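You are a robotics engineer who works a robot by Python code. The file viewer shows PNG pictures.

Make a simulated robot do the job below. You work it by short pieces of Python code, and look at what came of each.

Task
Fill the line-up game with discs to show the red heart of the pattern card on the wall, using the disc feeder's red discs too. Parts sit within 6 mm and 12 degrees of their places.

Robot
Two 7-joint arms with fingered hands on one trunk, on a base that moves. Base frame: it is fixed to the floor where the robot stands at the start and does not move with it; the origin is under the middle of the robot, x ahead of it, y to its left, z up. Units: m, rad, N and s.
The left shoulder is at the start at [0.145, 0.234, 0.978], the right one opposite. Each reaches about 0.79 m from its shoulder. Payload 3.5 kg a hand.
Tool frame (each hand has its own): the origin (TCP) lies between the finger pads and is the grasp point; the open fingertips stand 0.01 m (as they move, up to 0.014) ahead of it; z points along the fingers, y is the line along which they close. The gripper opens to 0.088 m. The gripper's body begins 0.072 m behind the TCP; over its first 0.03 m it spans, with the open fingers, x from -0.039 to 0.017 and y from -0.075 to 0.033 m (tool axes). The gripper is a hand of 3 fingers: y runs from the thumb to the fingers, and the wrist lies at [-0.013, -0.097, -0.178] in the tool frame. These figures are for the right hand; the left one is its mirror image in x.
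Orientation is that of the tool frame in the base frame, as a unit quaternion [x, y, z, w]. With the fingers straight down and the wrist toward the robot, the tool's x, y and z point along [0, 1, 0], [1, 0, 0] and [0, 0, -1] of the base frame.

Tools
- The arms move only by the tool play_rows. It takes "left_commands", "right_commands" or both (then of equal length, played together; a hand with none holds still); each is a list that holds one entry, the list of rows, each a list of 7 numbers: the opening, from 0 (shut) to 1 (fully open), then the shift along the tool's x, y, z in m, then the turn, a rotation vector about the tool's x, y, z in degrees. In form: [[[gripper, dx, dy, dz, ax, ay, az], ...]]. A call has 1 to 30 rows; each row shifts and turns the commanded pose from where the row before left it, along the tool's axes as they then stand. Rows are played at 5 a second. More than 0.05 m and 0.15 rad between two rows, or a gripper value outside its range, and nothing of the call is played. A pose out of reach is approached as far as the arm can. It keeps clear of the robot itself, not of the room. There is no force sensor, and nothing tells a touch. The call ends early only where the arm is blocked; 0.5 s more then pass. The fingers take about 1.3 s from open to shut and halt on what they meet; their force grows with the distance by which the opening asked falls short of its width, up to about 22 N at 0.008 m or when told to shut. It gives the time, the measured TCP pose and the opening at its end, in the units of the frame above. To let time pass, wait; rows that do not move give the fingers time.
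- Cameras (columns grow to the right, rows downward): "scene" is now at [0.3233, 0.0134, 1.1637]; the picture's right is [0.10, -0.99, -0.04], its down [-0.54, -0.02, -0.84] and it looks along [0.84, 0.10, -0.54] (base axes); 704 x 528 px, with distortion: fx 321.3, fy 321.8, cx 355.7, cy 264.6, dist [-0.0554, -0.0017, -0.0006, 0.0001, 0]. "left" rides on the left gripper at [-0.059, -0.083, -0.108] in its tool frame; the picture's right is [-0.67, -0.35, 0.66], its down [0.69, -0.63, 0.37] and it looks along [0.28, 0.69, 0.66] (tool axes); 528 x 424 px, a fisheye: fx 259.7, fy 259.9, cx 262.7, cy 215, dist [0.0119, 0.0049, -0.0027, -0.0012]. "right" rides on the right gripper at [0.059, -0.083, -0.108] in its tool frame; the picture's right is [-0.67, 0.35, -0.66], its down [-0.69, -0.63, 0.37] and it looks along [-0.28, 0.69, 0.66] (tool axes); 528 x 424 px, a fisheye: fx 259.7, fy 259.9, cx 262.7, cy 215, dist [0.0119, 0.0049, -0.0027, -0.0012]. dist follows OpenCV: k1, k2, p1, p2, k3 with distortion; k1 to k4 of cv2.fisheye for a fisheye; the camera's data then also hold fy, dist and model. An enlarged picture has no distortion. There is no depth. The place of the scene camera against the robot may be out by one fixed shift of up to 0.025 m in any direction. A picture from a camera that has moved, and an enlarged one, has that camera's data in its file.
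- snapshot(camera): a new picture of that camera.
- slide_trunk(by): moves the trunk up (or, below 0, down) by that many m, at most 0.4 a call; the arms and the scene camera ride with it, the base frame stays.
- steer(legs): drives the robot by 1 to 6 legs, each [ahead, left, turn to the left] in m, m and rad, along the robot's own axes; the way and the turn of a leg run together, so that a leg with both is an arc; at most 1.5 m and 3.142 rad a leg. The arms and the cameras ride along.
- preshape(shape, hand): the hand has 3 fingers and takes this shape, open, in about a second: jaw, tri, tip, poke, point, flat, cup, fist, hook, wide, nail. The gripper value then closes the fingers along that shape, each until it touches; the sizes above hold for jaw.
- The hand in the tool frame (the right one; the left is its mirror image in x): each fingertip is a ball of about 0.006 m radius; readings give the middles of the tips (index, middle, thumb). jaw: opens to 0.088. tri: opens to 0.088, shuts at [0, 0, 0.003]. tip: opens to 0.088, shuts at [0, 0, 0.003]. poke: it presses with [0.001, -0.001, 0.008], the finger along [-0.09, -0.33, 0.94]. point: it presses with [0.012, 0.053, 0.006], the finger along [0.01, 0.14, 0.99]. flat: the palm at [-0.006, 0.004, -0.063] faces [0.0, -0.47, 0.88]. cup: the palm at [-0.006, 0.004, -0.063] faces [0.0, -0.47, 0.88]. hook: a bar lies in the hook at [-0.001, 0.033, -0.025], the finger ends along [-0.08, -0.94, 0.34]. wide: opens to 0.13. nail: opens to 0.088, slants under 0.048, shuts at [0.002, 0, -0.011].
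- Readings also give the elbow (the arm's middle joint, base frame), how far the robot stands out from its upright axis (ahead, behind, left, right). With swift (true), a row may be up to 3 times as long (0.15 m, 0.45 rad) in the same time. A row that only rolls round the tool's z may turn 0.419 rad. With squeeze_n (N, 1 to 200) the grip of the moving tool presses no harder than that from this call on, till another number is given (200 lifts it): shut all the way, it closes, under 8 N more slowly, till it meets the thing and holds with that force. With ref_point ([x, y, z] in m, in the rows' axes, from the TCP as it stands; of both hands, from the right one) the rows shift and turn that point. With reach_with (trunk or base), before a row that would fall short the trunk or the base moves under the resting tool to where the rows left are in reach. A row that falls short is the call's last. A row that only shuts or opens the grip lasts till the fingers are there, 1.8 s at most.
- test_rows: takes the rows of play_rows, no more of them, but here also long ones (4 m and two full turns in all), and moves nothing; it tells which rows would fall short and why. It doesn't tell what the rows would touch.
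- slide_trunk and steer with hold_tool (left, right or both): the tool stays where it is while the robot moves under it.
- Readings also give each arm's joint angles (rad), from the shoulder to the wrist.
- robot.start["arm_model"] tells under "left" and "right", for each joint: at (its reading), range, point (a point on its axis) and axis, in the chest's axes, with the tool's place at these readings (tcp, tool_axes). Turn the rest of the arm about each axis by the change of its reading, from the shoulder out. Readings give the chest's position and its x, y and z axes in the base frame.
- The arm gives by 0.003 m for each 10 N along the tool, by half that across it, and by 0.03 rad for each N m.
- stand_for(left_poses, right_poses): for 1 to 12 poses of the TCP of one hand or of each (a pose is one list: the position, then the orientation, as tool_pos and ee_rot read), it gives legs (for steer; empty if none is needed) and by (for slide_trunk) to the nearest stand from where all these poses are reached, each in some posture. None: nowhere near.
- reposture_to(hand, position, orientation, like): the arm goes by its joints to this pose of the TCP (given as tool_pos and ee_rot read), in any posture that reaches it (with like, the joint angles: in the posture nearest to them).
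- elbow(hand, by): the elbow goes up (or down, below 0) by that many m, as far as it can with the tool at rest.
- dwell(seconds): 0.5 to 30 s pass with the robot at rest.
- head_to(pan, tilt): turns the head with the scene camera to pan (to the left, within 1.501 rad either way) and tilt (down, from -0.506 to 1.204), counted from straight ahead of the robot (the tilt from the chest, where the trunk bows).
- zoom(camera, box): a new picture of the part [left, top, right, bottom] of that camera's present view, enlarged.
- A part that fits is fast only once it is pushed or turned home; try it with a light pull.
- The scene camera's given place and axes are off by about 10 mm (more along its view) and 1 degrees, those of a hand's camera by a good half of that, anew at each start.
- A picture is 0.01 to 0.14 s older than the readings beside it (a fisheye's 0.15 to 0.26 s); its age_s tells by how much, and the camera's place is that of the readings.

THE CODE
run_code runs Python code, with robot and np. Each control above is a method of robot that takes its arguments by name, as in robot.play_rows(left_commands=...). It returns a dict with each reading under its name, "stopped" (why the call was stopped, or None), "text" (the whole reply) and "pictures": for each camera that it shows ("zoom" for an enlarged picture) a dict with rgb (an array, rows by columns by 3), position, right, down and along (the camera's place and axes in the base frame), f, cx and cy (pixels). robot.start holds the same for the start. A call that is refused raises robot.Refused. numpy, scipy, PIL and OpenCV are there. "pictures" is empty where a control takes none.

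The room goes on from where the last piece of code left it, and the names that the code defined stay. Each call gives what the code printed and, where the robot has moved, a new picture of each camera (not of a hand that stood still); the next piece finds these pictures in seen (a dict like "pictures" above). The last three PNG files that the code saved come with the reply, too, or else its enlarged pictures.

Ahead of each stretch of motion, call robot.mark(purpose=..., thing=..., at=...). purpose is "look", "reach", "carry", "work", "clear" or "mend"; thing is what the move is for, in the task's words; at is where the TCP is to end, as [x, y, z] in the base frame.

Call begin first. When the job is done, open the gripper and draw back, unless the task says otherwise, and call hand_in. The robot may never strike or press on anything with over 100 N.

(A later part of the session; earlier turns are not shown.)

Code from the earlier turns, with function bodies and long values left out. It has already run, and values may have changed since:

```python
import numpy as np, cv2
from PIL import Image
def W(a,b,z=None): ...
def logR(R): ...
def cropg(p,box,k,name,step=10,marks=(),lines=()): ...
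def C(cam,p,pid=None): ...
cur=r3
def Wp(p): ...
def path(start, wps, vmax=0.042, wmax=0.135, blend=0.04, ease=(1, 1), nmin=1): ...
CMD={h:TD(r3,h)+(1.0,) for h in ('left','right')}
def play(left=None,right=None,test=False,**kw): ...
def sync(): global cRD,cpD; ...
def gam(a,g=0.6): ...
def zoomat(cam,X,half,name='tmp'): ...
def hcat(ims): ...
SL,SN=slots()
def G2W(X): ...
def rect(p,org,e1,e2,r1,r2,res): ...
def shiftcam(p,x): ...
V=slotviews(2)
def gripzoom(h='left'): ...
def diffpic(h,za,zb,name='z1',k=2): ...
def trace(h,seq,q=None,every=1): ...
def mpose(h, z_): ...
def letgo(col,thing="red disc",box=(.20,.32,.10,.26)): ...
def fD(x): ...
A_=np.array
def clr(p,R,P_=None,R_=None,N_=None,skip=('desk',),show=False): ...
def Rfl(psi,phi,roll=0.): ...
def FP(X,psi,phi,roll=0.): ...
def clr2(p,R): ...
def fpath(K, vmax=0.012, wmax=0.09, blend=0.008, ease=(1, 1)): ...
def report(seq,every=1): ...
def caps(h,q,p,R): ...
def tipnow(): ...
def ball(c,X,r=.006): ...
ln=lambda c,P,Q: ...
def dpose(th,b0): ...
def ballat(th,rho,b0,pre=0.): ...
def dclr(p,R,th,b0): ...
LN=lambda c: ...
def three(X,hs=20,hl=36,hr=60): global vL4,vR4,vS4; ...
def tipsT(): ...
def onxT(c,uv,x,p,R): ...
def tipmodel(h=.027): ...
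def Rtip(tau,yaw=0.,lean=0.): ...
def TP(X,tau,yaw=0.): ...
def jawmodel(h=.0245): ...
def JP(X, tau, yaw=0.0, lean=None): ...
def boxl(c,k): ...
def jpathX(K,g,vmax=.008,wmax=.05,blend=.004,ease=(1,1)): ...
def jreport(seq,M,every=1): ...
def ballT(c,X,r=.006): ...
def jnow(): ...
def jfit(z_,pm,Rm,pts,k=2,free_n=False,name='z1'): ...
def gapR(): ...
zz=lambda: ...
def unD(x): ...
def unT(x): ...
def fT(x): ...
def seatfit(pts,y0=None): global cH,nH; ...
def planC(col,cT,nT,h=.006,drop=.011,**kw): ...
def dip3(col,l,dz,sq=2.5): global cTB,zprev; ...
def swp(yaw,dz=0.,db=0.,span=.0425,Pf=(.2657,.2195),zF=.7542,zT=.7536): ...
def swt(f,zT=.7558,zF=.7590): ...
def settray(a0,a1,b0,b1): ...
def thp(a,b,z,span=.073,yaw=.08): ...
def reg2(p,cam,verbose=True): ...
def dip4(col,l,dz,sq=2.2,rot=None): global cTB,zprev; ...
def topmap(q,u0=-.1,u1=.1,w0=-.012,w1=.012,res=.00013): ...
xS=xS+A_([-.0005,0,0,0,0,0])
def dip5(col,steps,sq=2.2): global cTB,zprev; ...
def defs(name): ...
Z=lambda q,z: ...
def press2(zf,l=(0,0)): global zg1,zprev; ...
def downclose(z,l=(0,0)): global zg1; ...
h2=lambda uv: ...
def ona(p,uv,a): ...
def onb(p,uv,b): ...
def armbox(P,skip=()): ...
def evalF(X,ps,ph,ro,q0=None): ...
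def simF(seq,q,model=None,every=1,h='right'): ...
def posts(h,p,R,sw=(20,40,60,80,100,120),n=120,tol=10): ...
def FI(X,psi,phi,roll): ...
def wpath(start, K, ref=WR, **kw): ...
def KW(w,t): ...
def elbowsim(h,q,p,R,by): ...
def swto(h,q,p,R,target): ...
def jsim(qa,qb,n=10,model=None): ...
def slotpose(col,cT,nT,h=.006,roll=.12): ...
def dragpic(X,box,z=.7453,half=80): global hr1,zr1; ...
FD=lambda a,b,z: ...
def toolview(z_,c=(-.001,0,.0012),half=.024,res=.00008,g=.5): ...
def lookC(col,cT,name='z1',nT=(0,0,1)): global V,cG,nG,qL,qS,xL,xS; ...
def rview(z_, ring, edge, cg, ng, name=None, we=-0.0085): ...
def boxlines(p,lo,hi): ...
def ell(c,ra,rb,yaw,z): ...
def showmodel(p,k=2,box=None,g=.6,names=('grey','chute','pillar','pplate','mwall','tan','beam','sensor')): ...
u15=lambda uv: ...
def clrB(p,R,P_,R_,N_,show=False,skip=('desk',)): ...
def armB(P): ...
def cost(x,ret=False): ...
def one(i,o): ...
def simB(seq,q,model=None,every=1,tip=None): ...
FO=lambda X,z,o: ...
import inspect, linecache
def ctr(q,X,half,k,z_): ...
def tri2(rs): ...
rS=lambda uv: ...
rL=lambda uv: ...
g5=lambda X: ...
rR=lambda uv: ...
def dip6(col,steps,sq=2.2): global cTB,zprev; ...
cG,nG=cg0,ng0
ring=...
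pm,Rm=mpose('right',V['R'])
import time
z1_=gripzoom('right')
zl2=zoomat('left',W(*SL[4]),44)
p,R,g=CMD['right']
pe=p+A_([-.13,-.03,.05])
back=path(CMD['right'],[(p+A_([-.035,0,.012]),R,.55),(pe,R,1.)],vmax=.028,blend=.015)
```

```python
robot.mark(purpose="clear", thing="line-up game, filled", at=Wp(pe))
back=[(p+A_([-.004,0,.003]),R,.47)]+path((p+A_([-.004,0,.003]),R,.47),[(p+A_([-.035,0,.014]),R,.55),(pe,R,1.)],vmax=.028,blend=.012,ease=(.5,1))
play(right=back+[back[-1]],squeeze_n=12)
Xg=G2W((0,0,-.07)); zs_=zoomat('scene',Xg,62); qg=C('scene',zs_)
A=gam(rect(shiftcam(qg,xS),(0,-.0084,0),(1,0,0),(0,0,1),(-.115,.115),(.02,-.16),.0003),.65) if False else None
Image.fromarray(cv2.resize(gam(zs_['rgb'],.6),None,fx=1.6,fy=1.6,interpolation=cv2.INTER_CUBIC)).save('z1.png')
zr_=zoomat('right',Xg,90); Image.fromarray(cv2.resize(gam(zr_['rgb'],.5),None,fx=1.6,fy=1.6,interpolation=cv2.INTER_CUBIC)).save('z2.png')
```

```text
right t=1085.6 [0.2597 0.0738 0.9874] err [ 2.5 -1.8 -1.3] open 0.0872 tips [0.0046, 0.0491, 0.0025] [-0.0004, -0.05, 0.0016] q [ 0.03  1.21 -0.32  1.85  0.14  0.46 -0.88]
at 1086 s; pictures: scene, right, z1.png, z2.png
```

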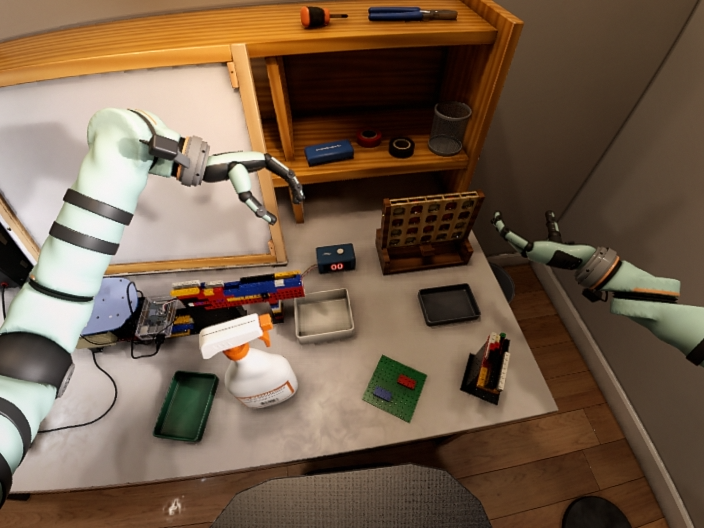

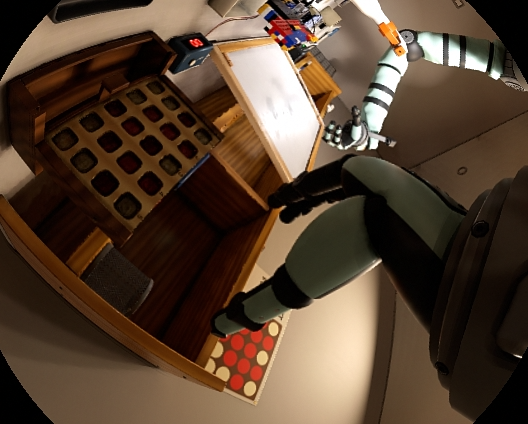

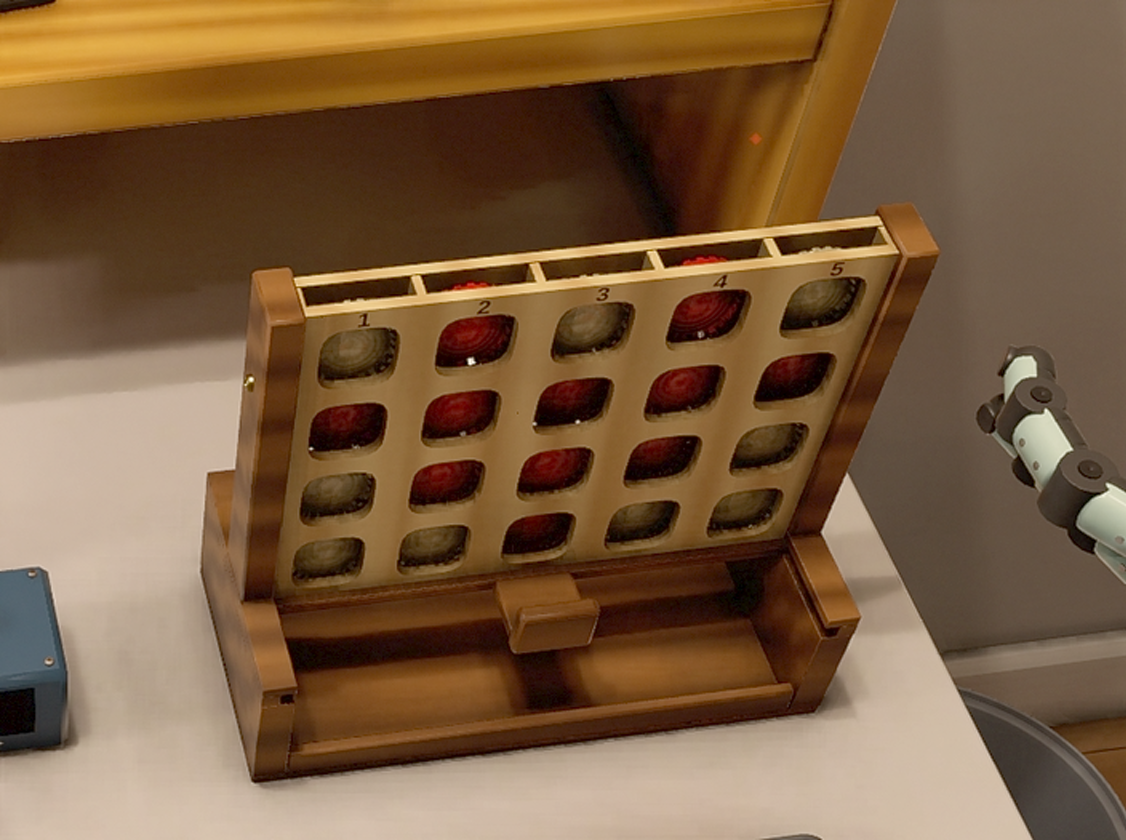

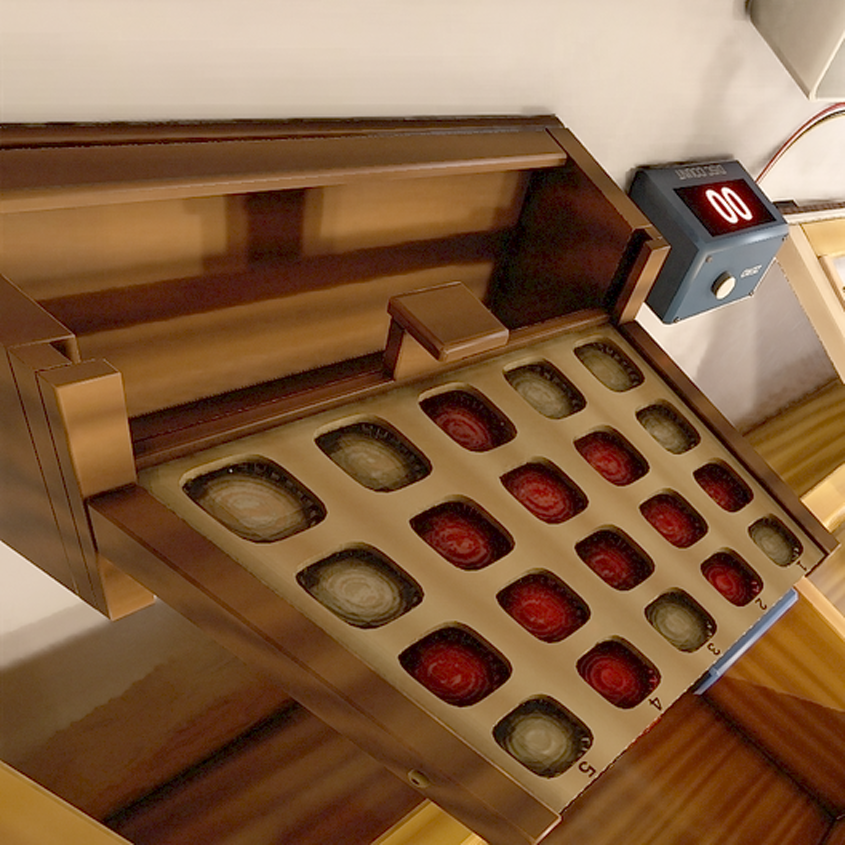

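```python
import re
ks=sorted([k for k in linecache.cache if k.startswith('code')],key=lambda s:int(s[4:]) if s[4:].isdigit() else 0)
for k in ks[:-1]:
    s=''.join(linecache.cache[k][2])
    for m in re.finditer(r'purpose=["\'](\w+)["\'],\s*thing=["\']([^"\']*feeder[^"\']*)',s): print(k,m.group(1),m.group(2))
st=robot.start['pictures']['scene']['rgb']; now=robot.snapshot(camera='scene')['pictures']['scene']['rgb']
Image.fromarray(hcat([st,now])).save('z1.png')
zc_=robot.zoom(camera='right',box=[185,295,305,415])['pictures']['zoom']; Image.fromarray(gam(zc_['rgb'],.7)).save('z2.png')
a_=robot.zoom(camera='scene',box=[60,240,560,460])['pictures']['zoom']; Image.fromarray(cv2.resize(gam(a_['rgb'],.65),None,fx=2.2,fy=2.2,interpolation=cv2.INTER_CUBIC)).save('z3.png')
```

```text
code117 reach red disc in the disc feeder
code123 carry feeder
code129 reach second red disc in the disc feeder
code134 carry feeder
at 1086 s; pictures: z1.png, z2.png, z3.png
```

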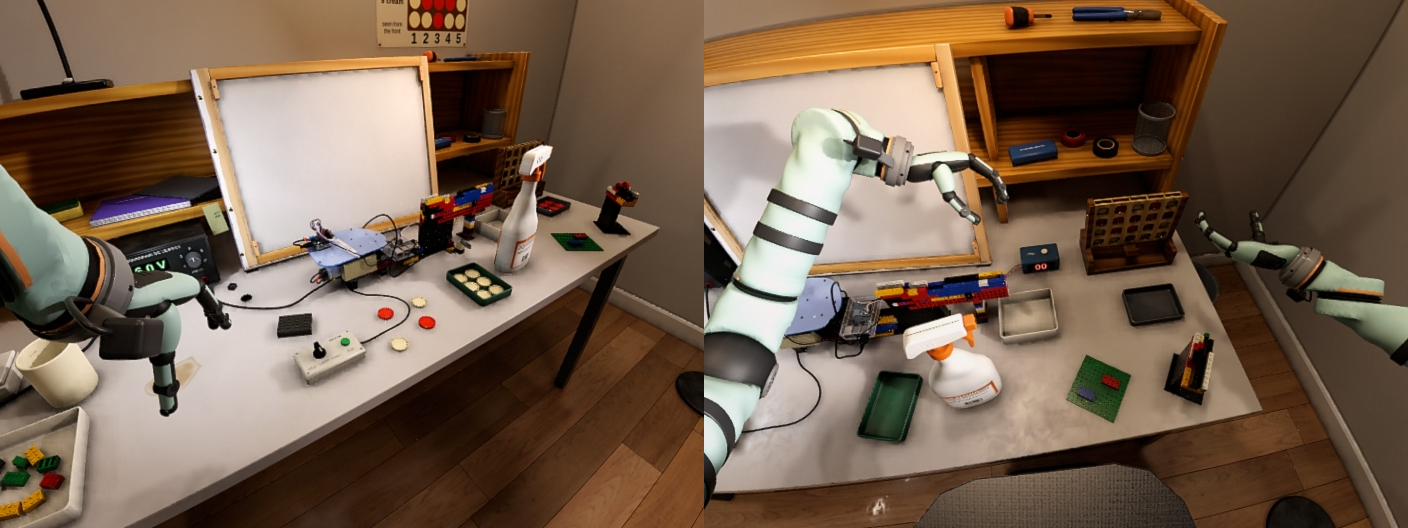

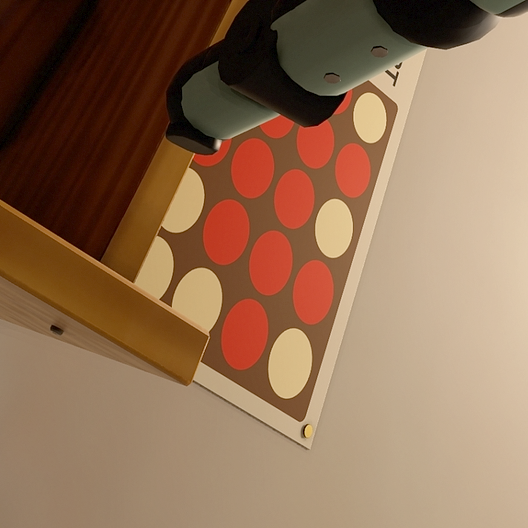

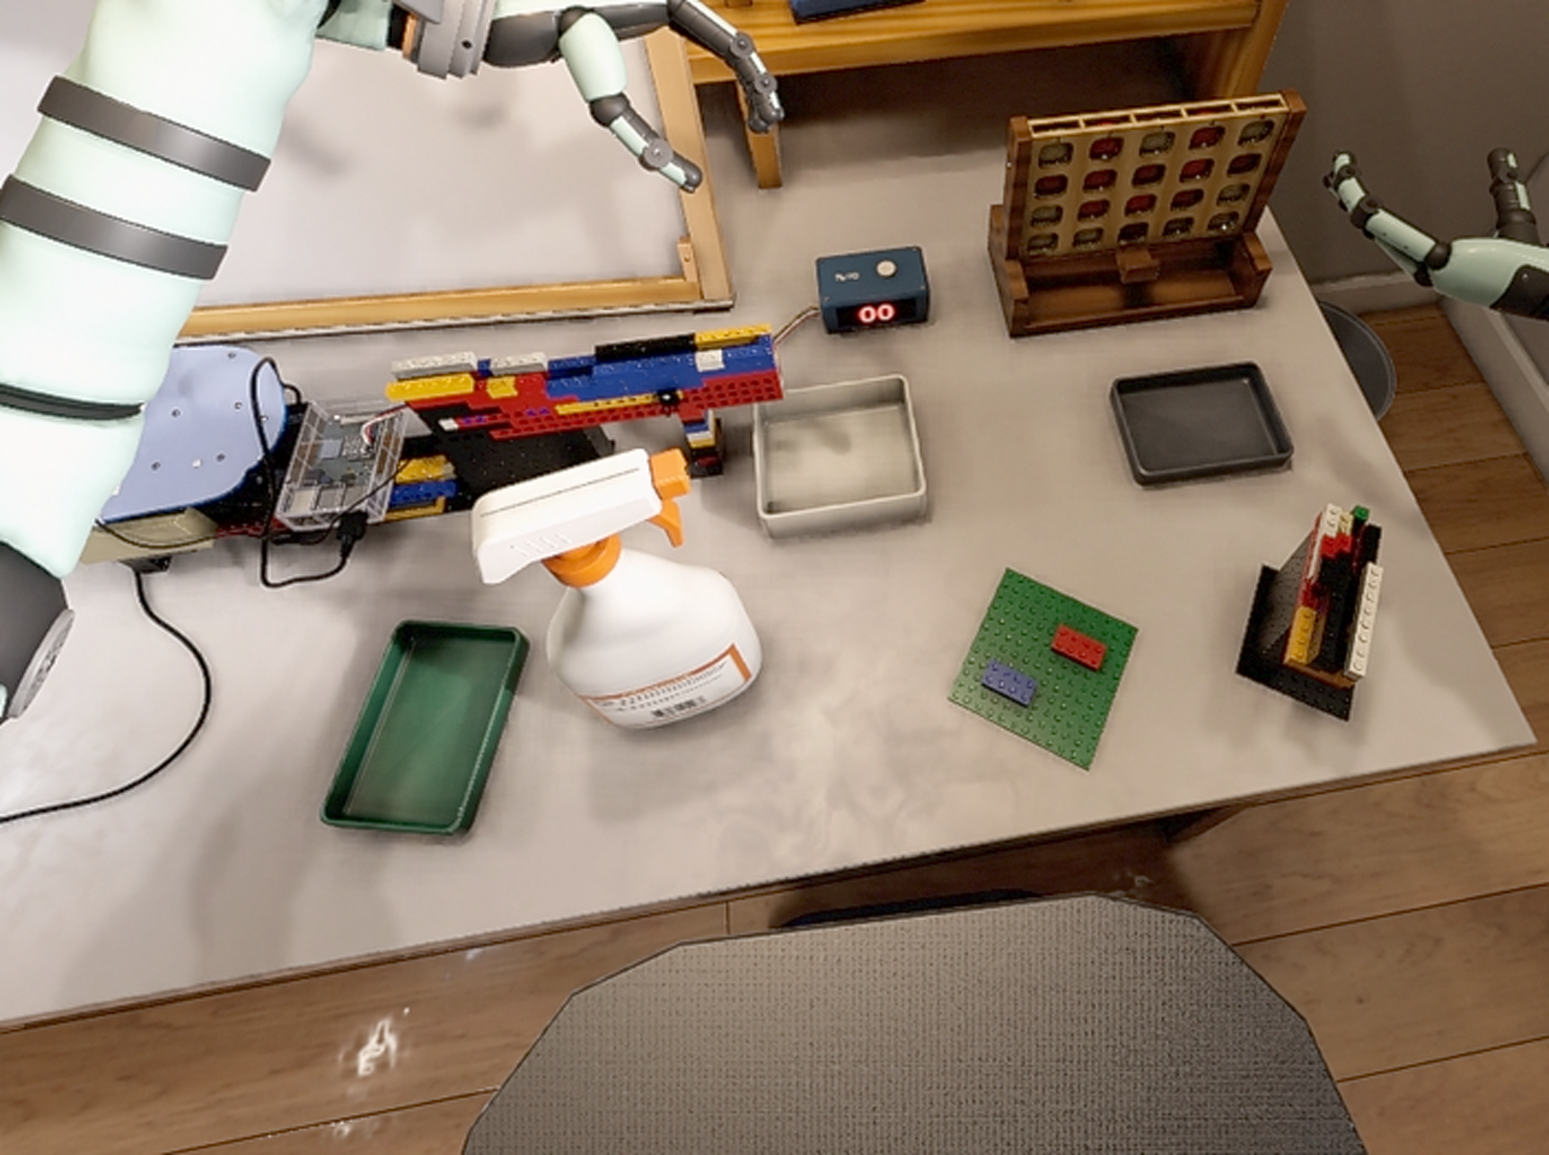

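```python
a_=robot.zoom(camera='scene',box=[130,250,330,360])['pictures']['zoom']; Image.fromarray(cv2.resize(gam(a_['rgb'],.6),None,fx=2,fy=2,interpolation=cv2.INTER_CUBIC)).save('z1.png')
l_=robot.snapshot(camera='left')['pictures']['left']; Image.fromarray(cv2.resize(gam(l_['rgb'],.7),None,fx=2,fy=2,interpolation=cv2.INTER_CUBIC)).save('z2.png')
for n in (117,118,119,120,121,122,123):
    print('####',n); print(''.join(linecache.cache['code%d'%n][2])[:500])
a_=robot.zoom(camera='scene',box=[440,315,540,415])['pictures']['zoom']; Image.fromarray(gam(a_['rgb'],.6)).save('z3.png')
```

```text
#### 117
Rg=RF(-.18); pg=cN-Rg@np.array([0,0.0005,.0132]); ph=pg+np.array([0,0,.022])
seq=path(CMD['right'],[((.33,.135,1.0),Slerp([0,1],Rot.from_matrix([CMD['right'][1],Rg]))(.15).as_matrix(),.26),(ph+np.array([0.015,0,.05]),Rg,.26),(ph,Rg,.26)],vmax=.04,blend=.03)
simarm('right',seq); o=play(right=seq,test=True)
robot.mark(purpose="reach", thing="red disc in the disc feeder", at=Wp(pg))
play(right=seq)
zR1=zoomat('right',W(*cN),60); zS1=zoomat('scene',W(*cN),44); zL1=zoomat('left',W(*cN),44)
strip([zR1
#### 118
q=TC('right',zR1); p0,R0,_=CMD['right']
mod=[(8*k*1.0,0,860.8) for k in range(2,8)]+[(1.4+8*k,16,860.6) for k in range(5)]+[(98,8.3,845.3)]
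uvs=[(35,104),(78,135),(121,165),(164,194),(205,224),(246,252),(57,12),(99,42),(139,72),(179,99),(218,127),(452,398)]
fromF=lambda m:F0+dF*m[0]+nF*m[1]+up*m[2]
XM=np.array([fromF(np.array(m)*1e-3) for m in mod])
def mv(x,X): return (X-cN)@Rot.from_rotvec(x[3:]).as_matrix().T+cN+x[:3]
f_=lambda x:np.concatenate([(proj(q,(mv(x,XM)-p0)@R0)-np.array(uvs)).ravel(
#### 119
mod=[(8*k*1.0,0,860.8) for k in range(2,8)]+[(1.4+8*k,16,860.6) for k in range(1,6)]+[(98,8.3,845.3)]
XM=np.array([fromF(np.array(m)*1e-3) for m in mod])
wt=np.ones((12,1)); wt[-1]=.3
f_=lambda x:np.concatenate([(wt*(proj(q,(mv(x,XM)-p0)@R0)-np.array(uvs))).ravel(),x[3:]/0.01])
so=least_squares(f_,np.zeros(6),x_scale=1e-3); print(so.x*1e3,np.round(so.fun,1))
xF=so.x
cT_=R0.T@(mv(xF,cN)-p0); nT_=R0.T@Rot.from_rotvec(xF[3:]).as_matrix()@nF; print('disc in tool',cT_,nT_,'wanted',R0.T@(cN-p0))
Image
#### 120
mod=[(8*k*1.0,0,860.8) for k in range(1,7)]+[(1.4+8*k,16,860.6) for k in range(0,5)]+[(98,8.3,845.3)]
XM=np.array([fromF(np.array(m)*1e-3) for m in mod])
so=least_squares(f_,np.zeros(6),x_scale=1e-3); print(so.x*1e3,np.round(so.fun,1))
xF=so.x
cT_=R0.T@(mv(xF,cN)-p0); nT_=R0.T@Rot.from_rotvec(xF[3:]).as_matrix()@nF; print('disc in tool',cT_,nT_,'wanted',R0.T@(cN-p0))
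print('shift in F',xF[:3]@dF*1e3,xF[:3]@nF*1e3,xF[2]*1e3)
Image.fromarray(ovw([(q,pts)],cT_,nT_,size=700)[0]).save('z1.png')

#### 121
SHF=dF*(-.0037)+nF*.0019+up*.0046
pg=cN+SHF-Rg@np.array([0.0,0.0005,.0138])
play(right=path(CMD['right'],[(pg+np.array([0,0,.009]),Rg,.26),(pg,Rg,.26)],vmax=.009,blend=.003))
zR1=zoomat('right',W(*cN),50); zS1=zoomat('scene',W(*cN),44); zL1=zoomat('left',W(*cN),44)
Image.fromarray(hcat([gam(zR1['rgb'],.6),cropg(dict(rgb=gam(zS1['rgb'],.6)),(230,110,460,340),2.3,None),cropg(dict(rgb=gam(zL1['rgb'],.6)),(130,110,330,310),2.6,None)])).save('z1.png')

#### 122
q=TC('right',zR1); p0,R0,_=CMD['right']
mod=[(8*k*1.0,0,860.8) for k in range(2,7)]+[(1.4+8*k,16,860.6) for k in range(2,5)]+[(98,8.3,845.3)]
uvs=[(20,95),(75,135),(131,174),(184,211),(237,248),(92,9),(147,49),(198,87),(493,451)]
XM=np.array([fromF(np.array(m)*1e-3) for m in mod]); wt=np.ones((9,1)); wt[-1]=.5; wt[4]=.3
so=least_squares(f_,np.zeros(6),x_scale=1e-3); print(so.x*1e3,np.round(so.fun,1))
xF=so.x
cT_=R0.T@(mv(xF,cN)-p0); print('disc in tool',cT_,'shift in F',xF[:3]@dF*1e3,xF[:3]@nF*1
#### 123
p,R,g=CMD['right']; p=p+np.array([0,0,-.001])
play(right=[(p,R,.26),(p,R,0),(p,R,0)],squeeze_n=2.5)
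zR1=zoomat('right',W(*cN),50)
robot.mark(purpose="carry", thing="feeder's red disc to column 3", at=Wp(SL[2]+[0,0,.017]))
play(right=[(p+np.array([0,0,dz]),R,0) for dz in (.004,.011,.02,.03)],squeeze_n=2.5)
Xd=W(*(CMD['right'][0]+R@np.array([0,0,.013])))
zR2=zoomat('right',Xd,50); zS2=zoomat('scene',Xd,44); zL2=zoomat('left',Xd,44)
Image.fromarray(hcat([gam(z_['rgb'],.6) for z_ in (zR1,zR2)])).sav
at 1086 s; pictures: z1.png, z2.png, z3.png
```

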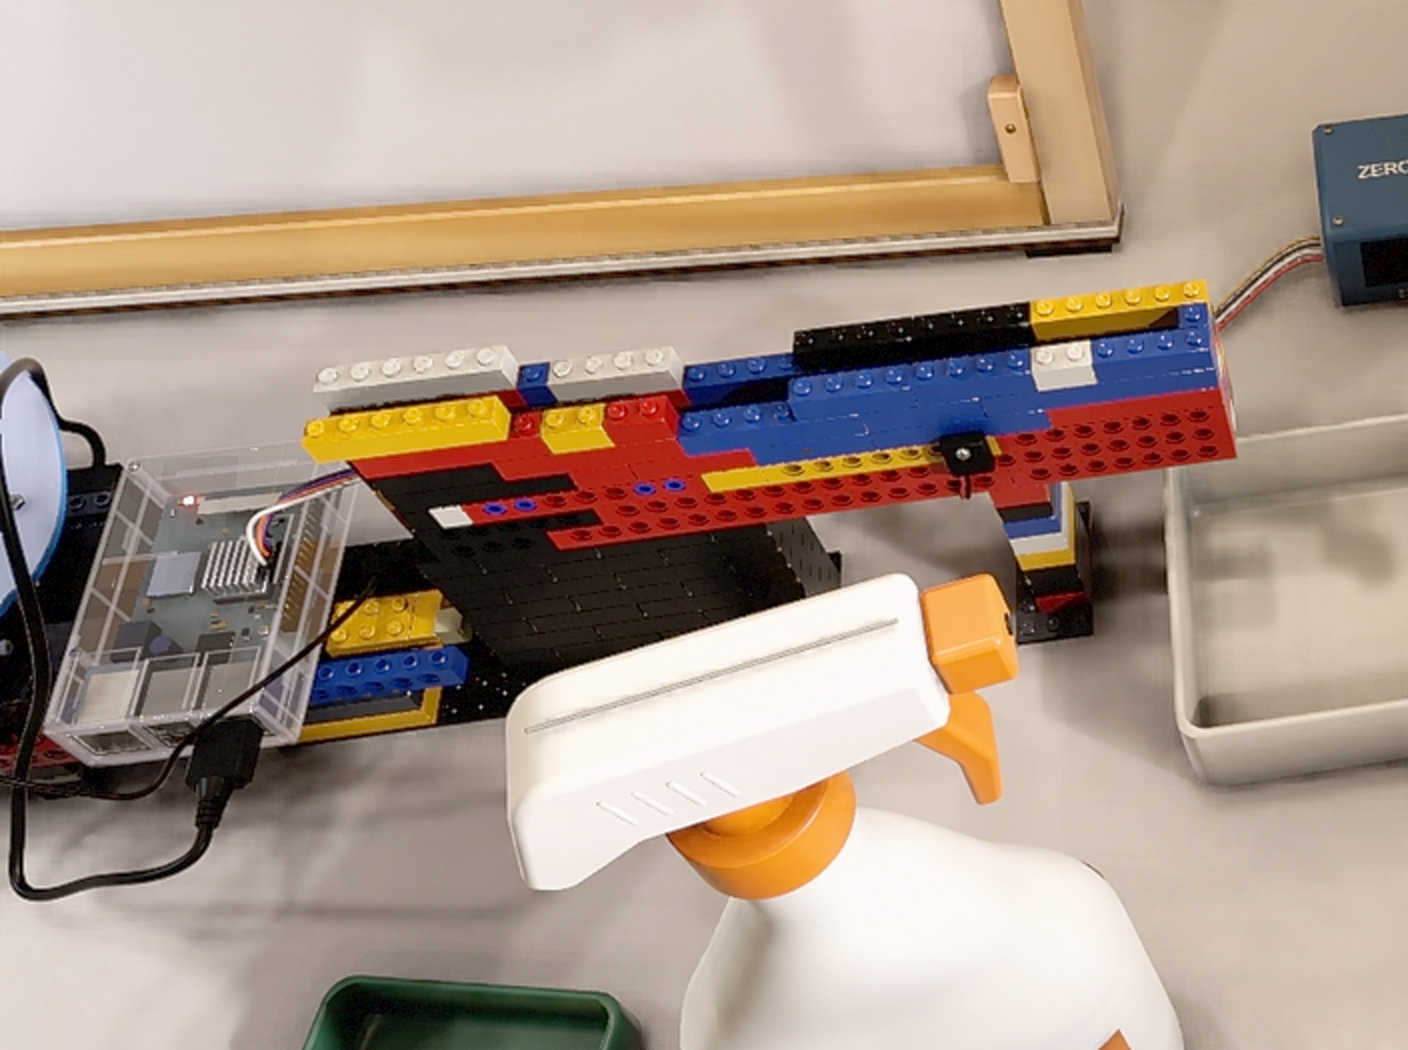

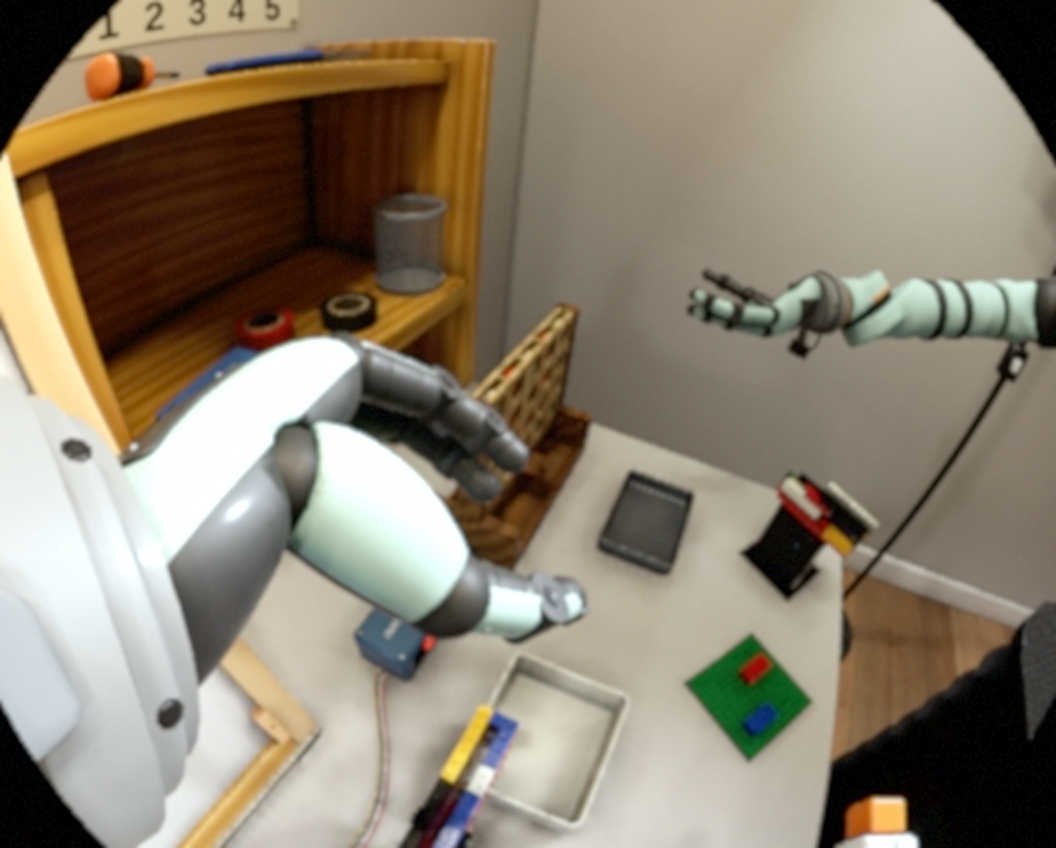

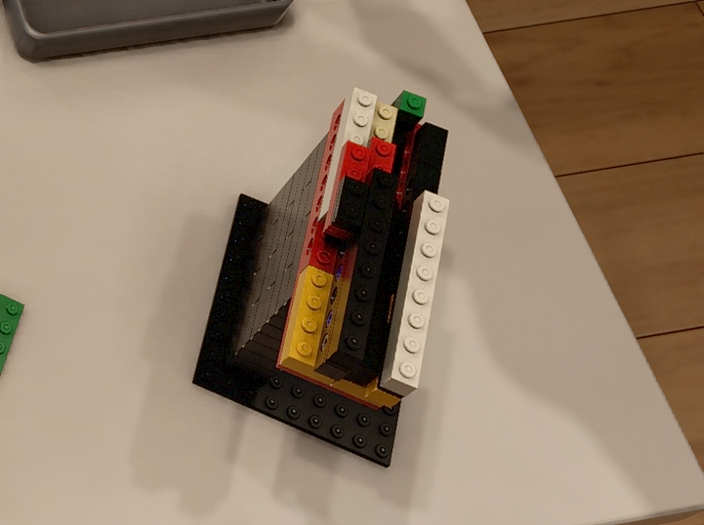

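```python
a_=robot.zoom(camera='left',box=[185,345,265,424])['pictures']['zoom']; Image.fromarray(cv2.resize(gam(a_['rgb'],.5),None,fx=1.8,fy=1.8,interpolation=cv2.INTER_CUBIC)).save('z1.png')
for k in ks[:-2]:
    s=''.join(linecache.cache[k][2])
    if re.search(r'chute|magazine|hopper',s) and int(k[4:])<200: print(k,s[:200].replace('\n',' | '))
a_=robot.zoom(camera='scene',box=[225,262,310,312])['pictures']['zoom']; Image.fromarray(cv2.resize(gam(a_['rgb'],.4),None,fx=2,fy=2,interpolation=cv2.INTER_CUBIC)).save('z2.png')
```

```text
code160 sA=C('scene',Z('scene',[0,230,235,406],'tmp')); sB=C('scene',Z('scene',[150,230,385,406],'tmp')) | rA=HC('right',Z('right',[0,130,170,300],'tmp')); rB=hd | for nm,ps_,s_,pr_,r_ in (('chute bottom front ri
at 1086 s; pictures: z1.png, z2.png
```

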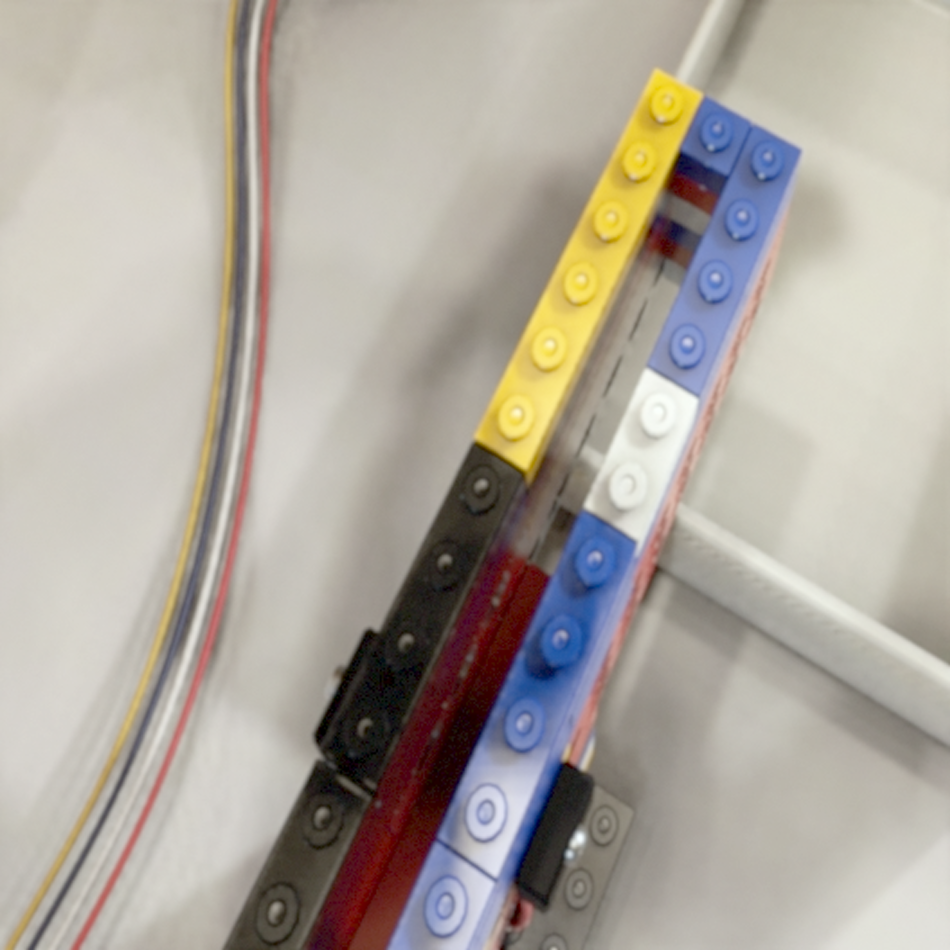

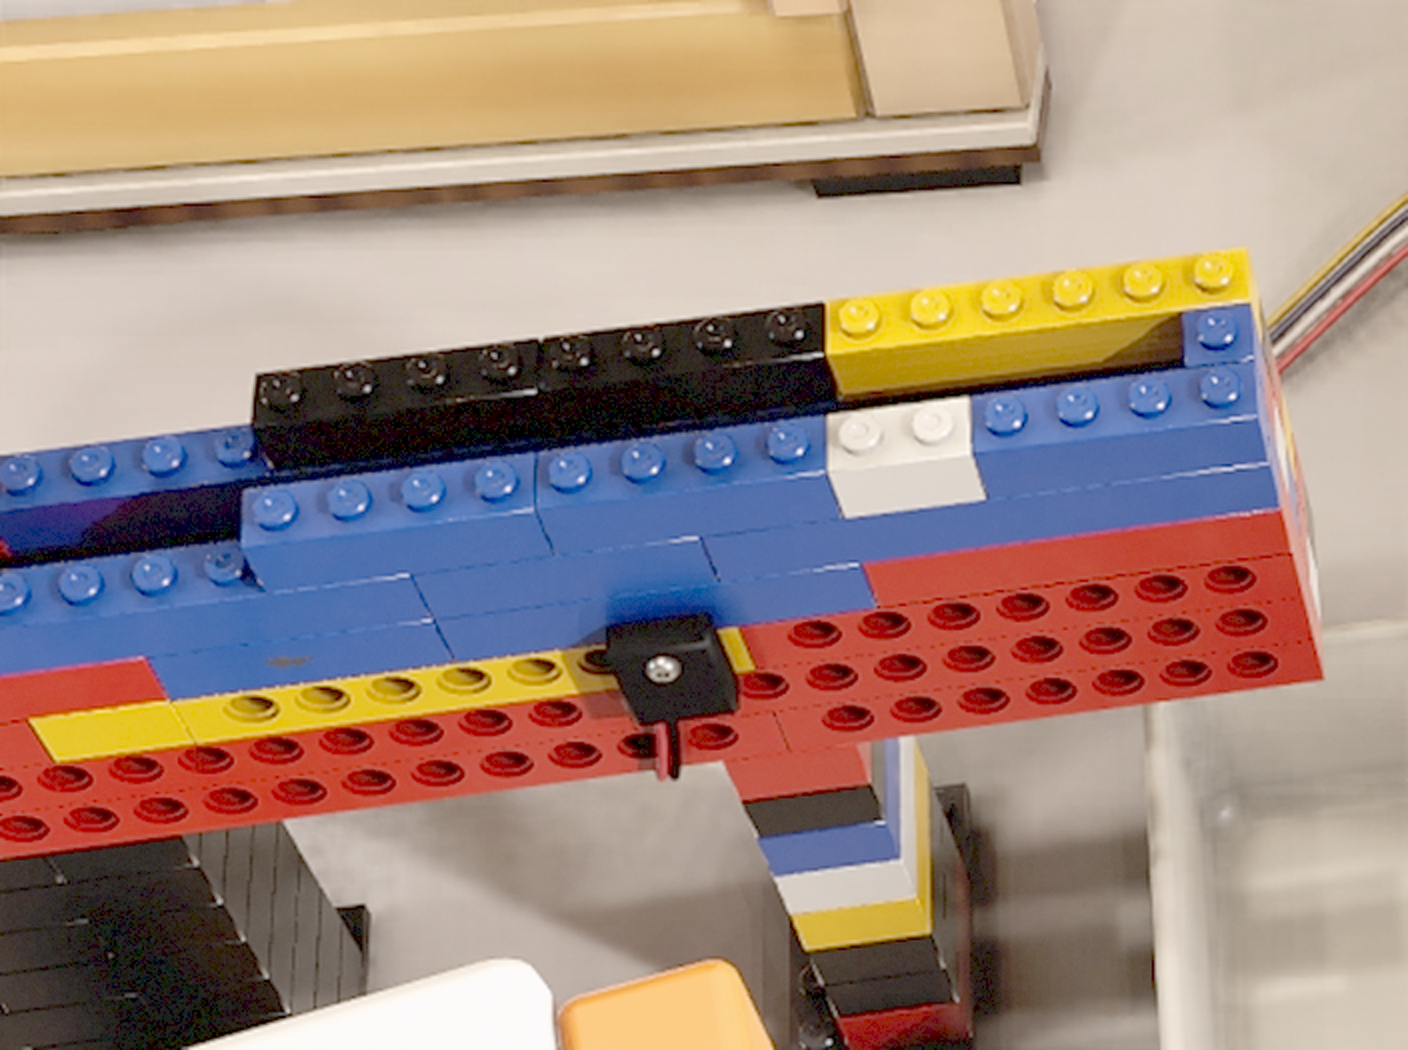

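Request:
hand_in()

```text
Handed in.
```

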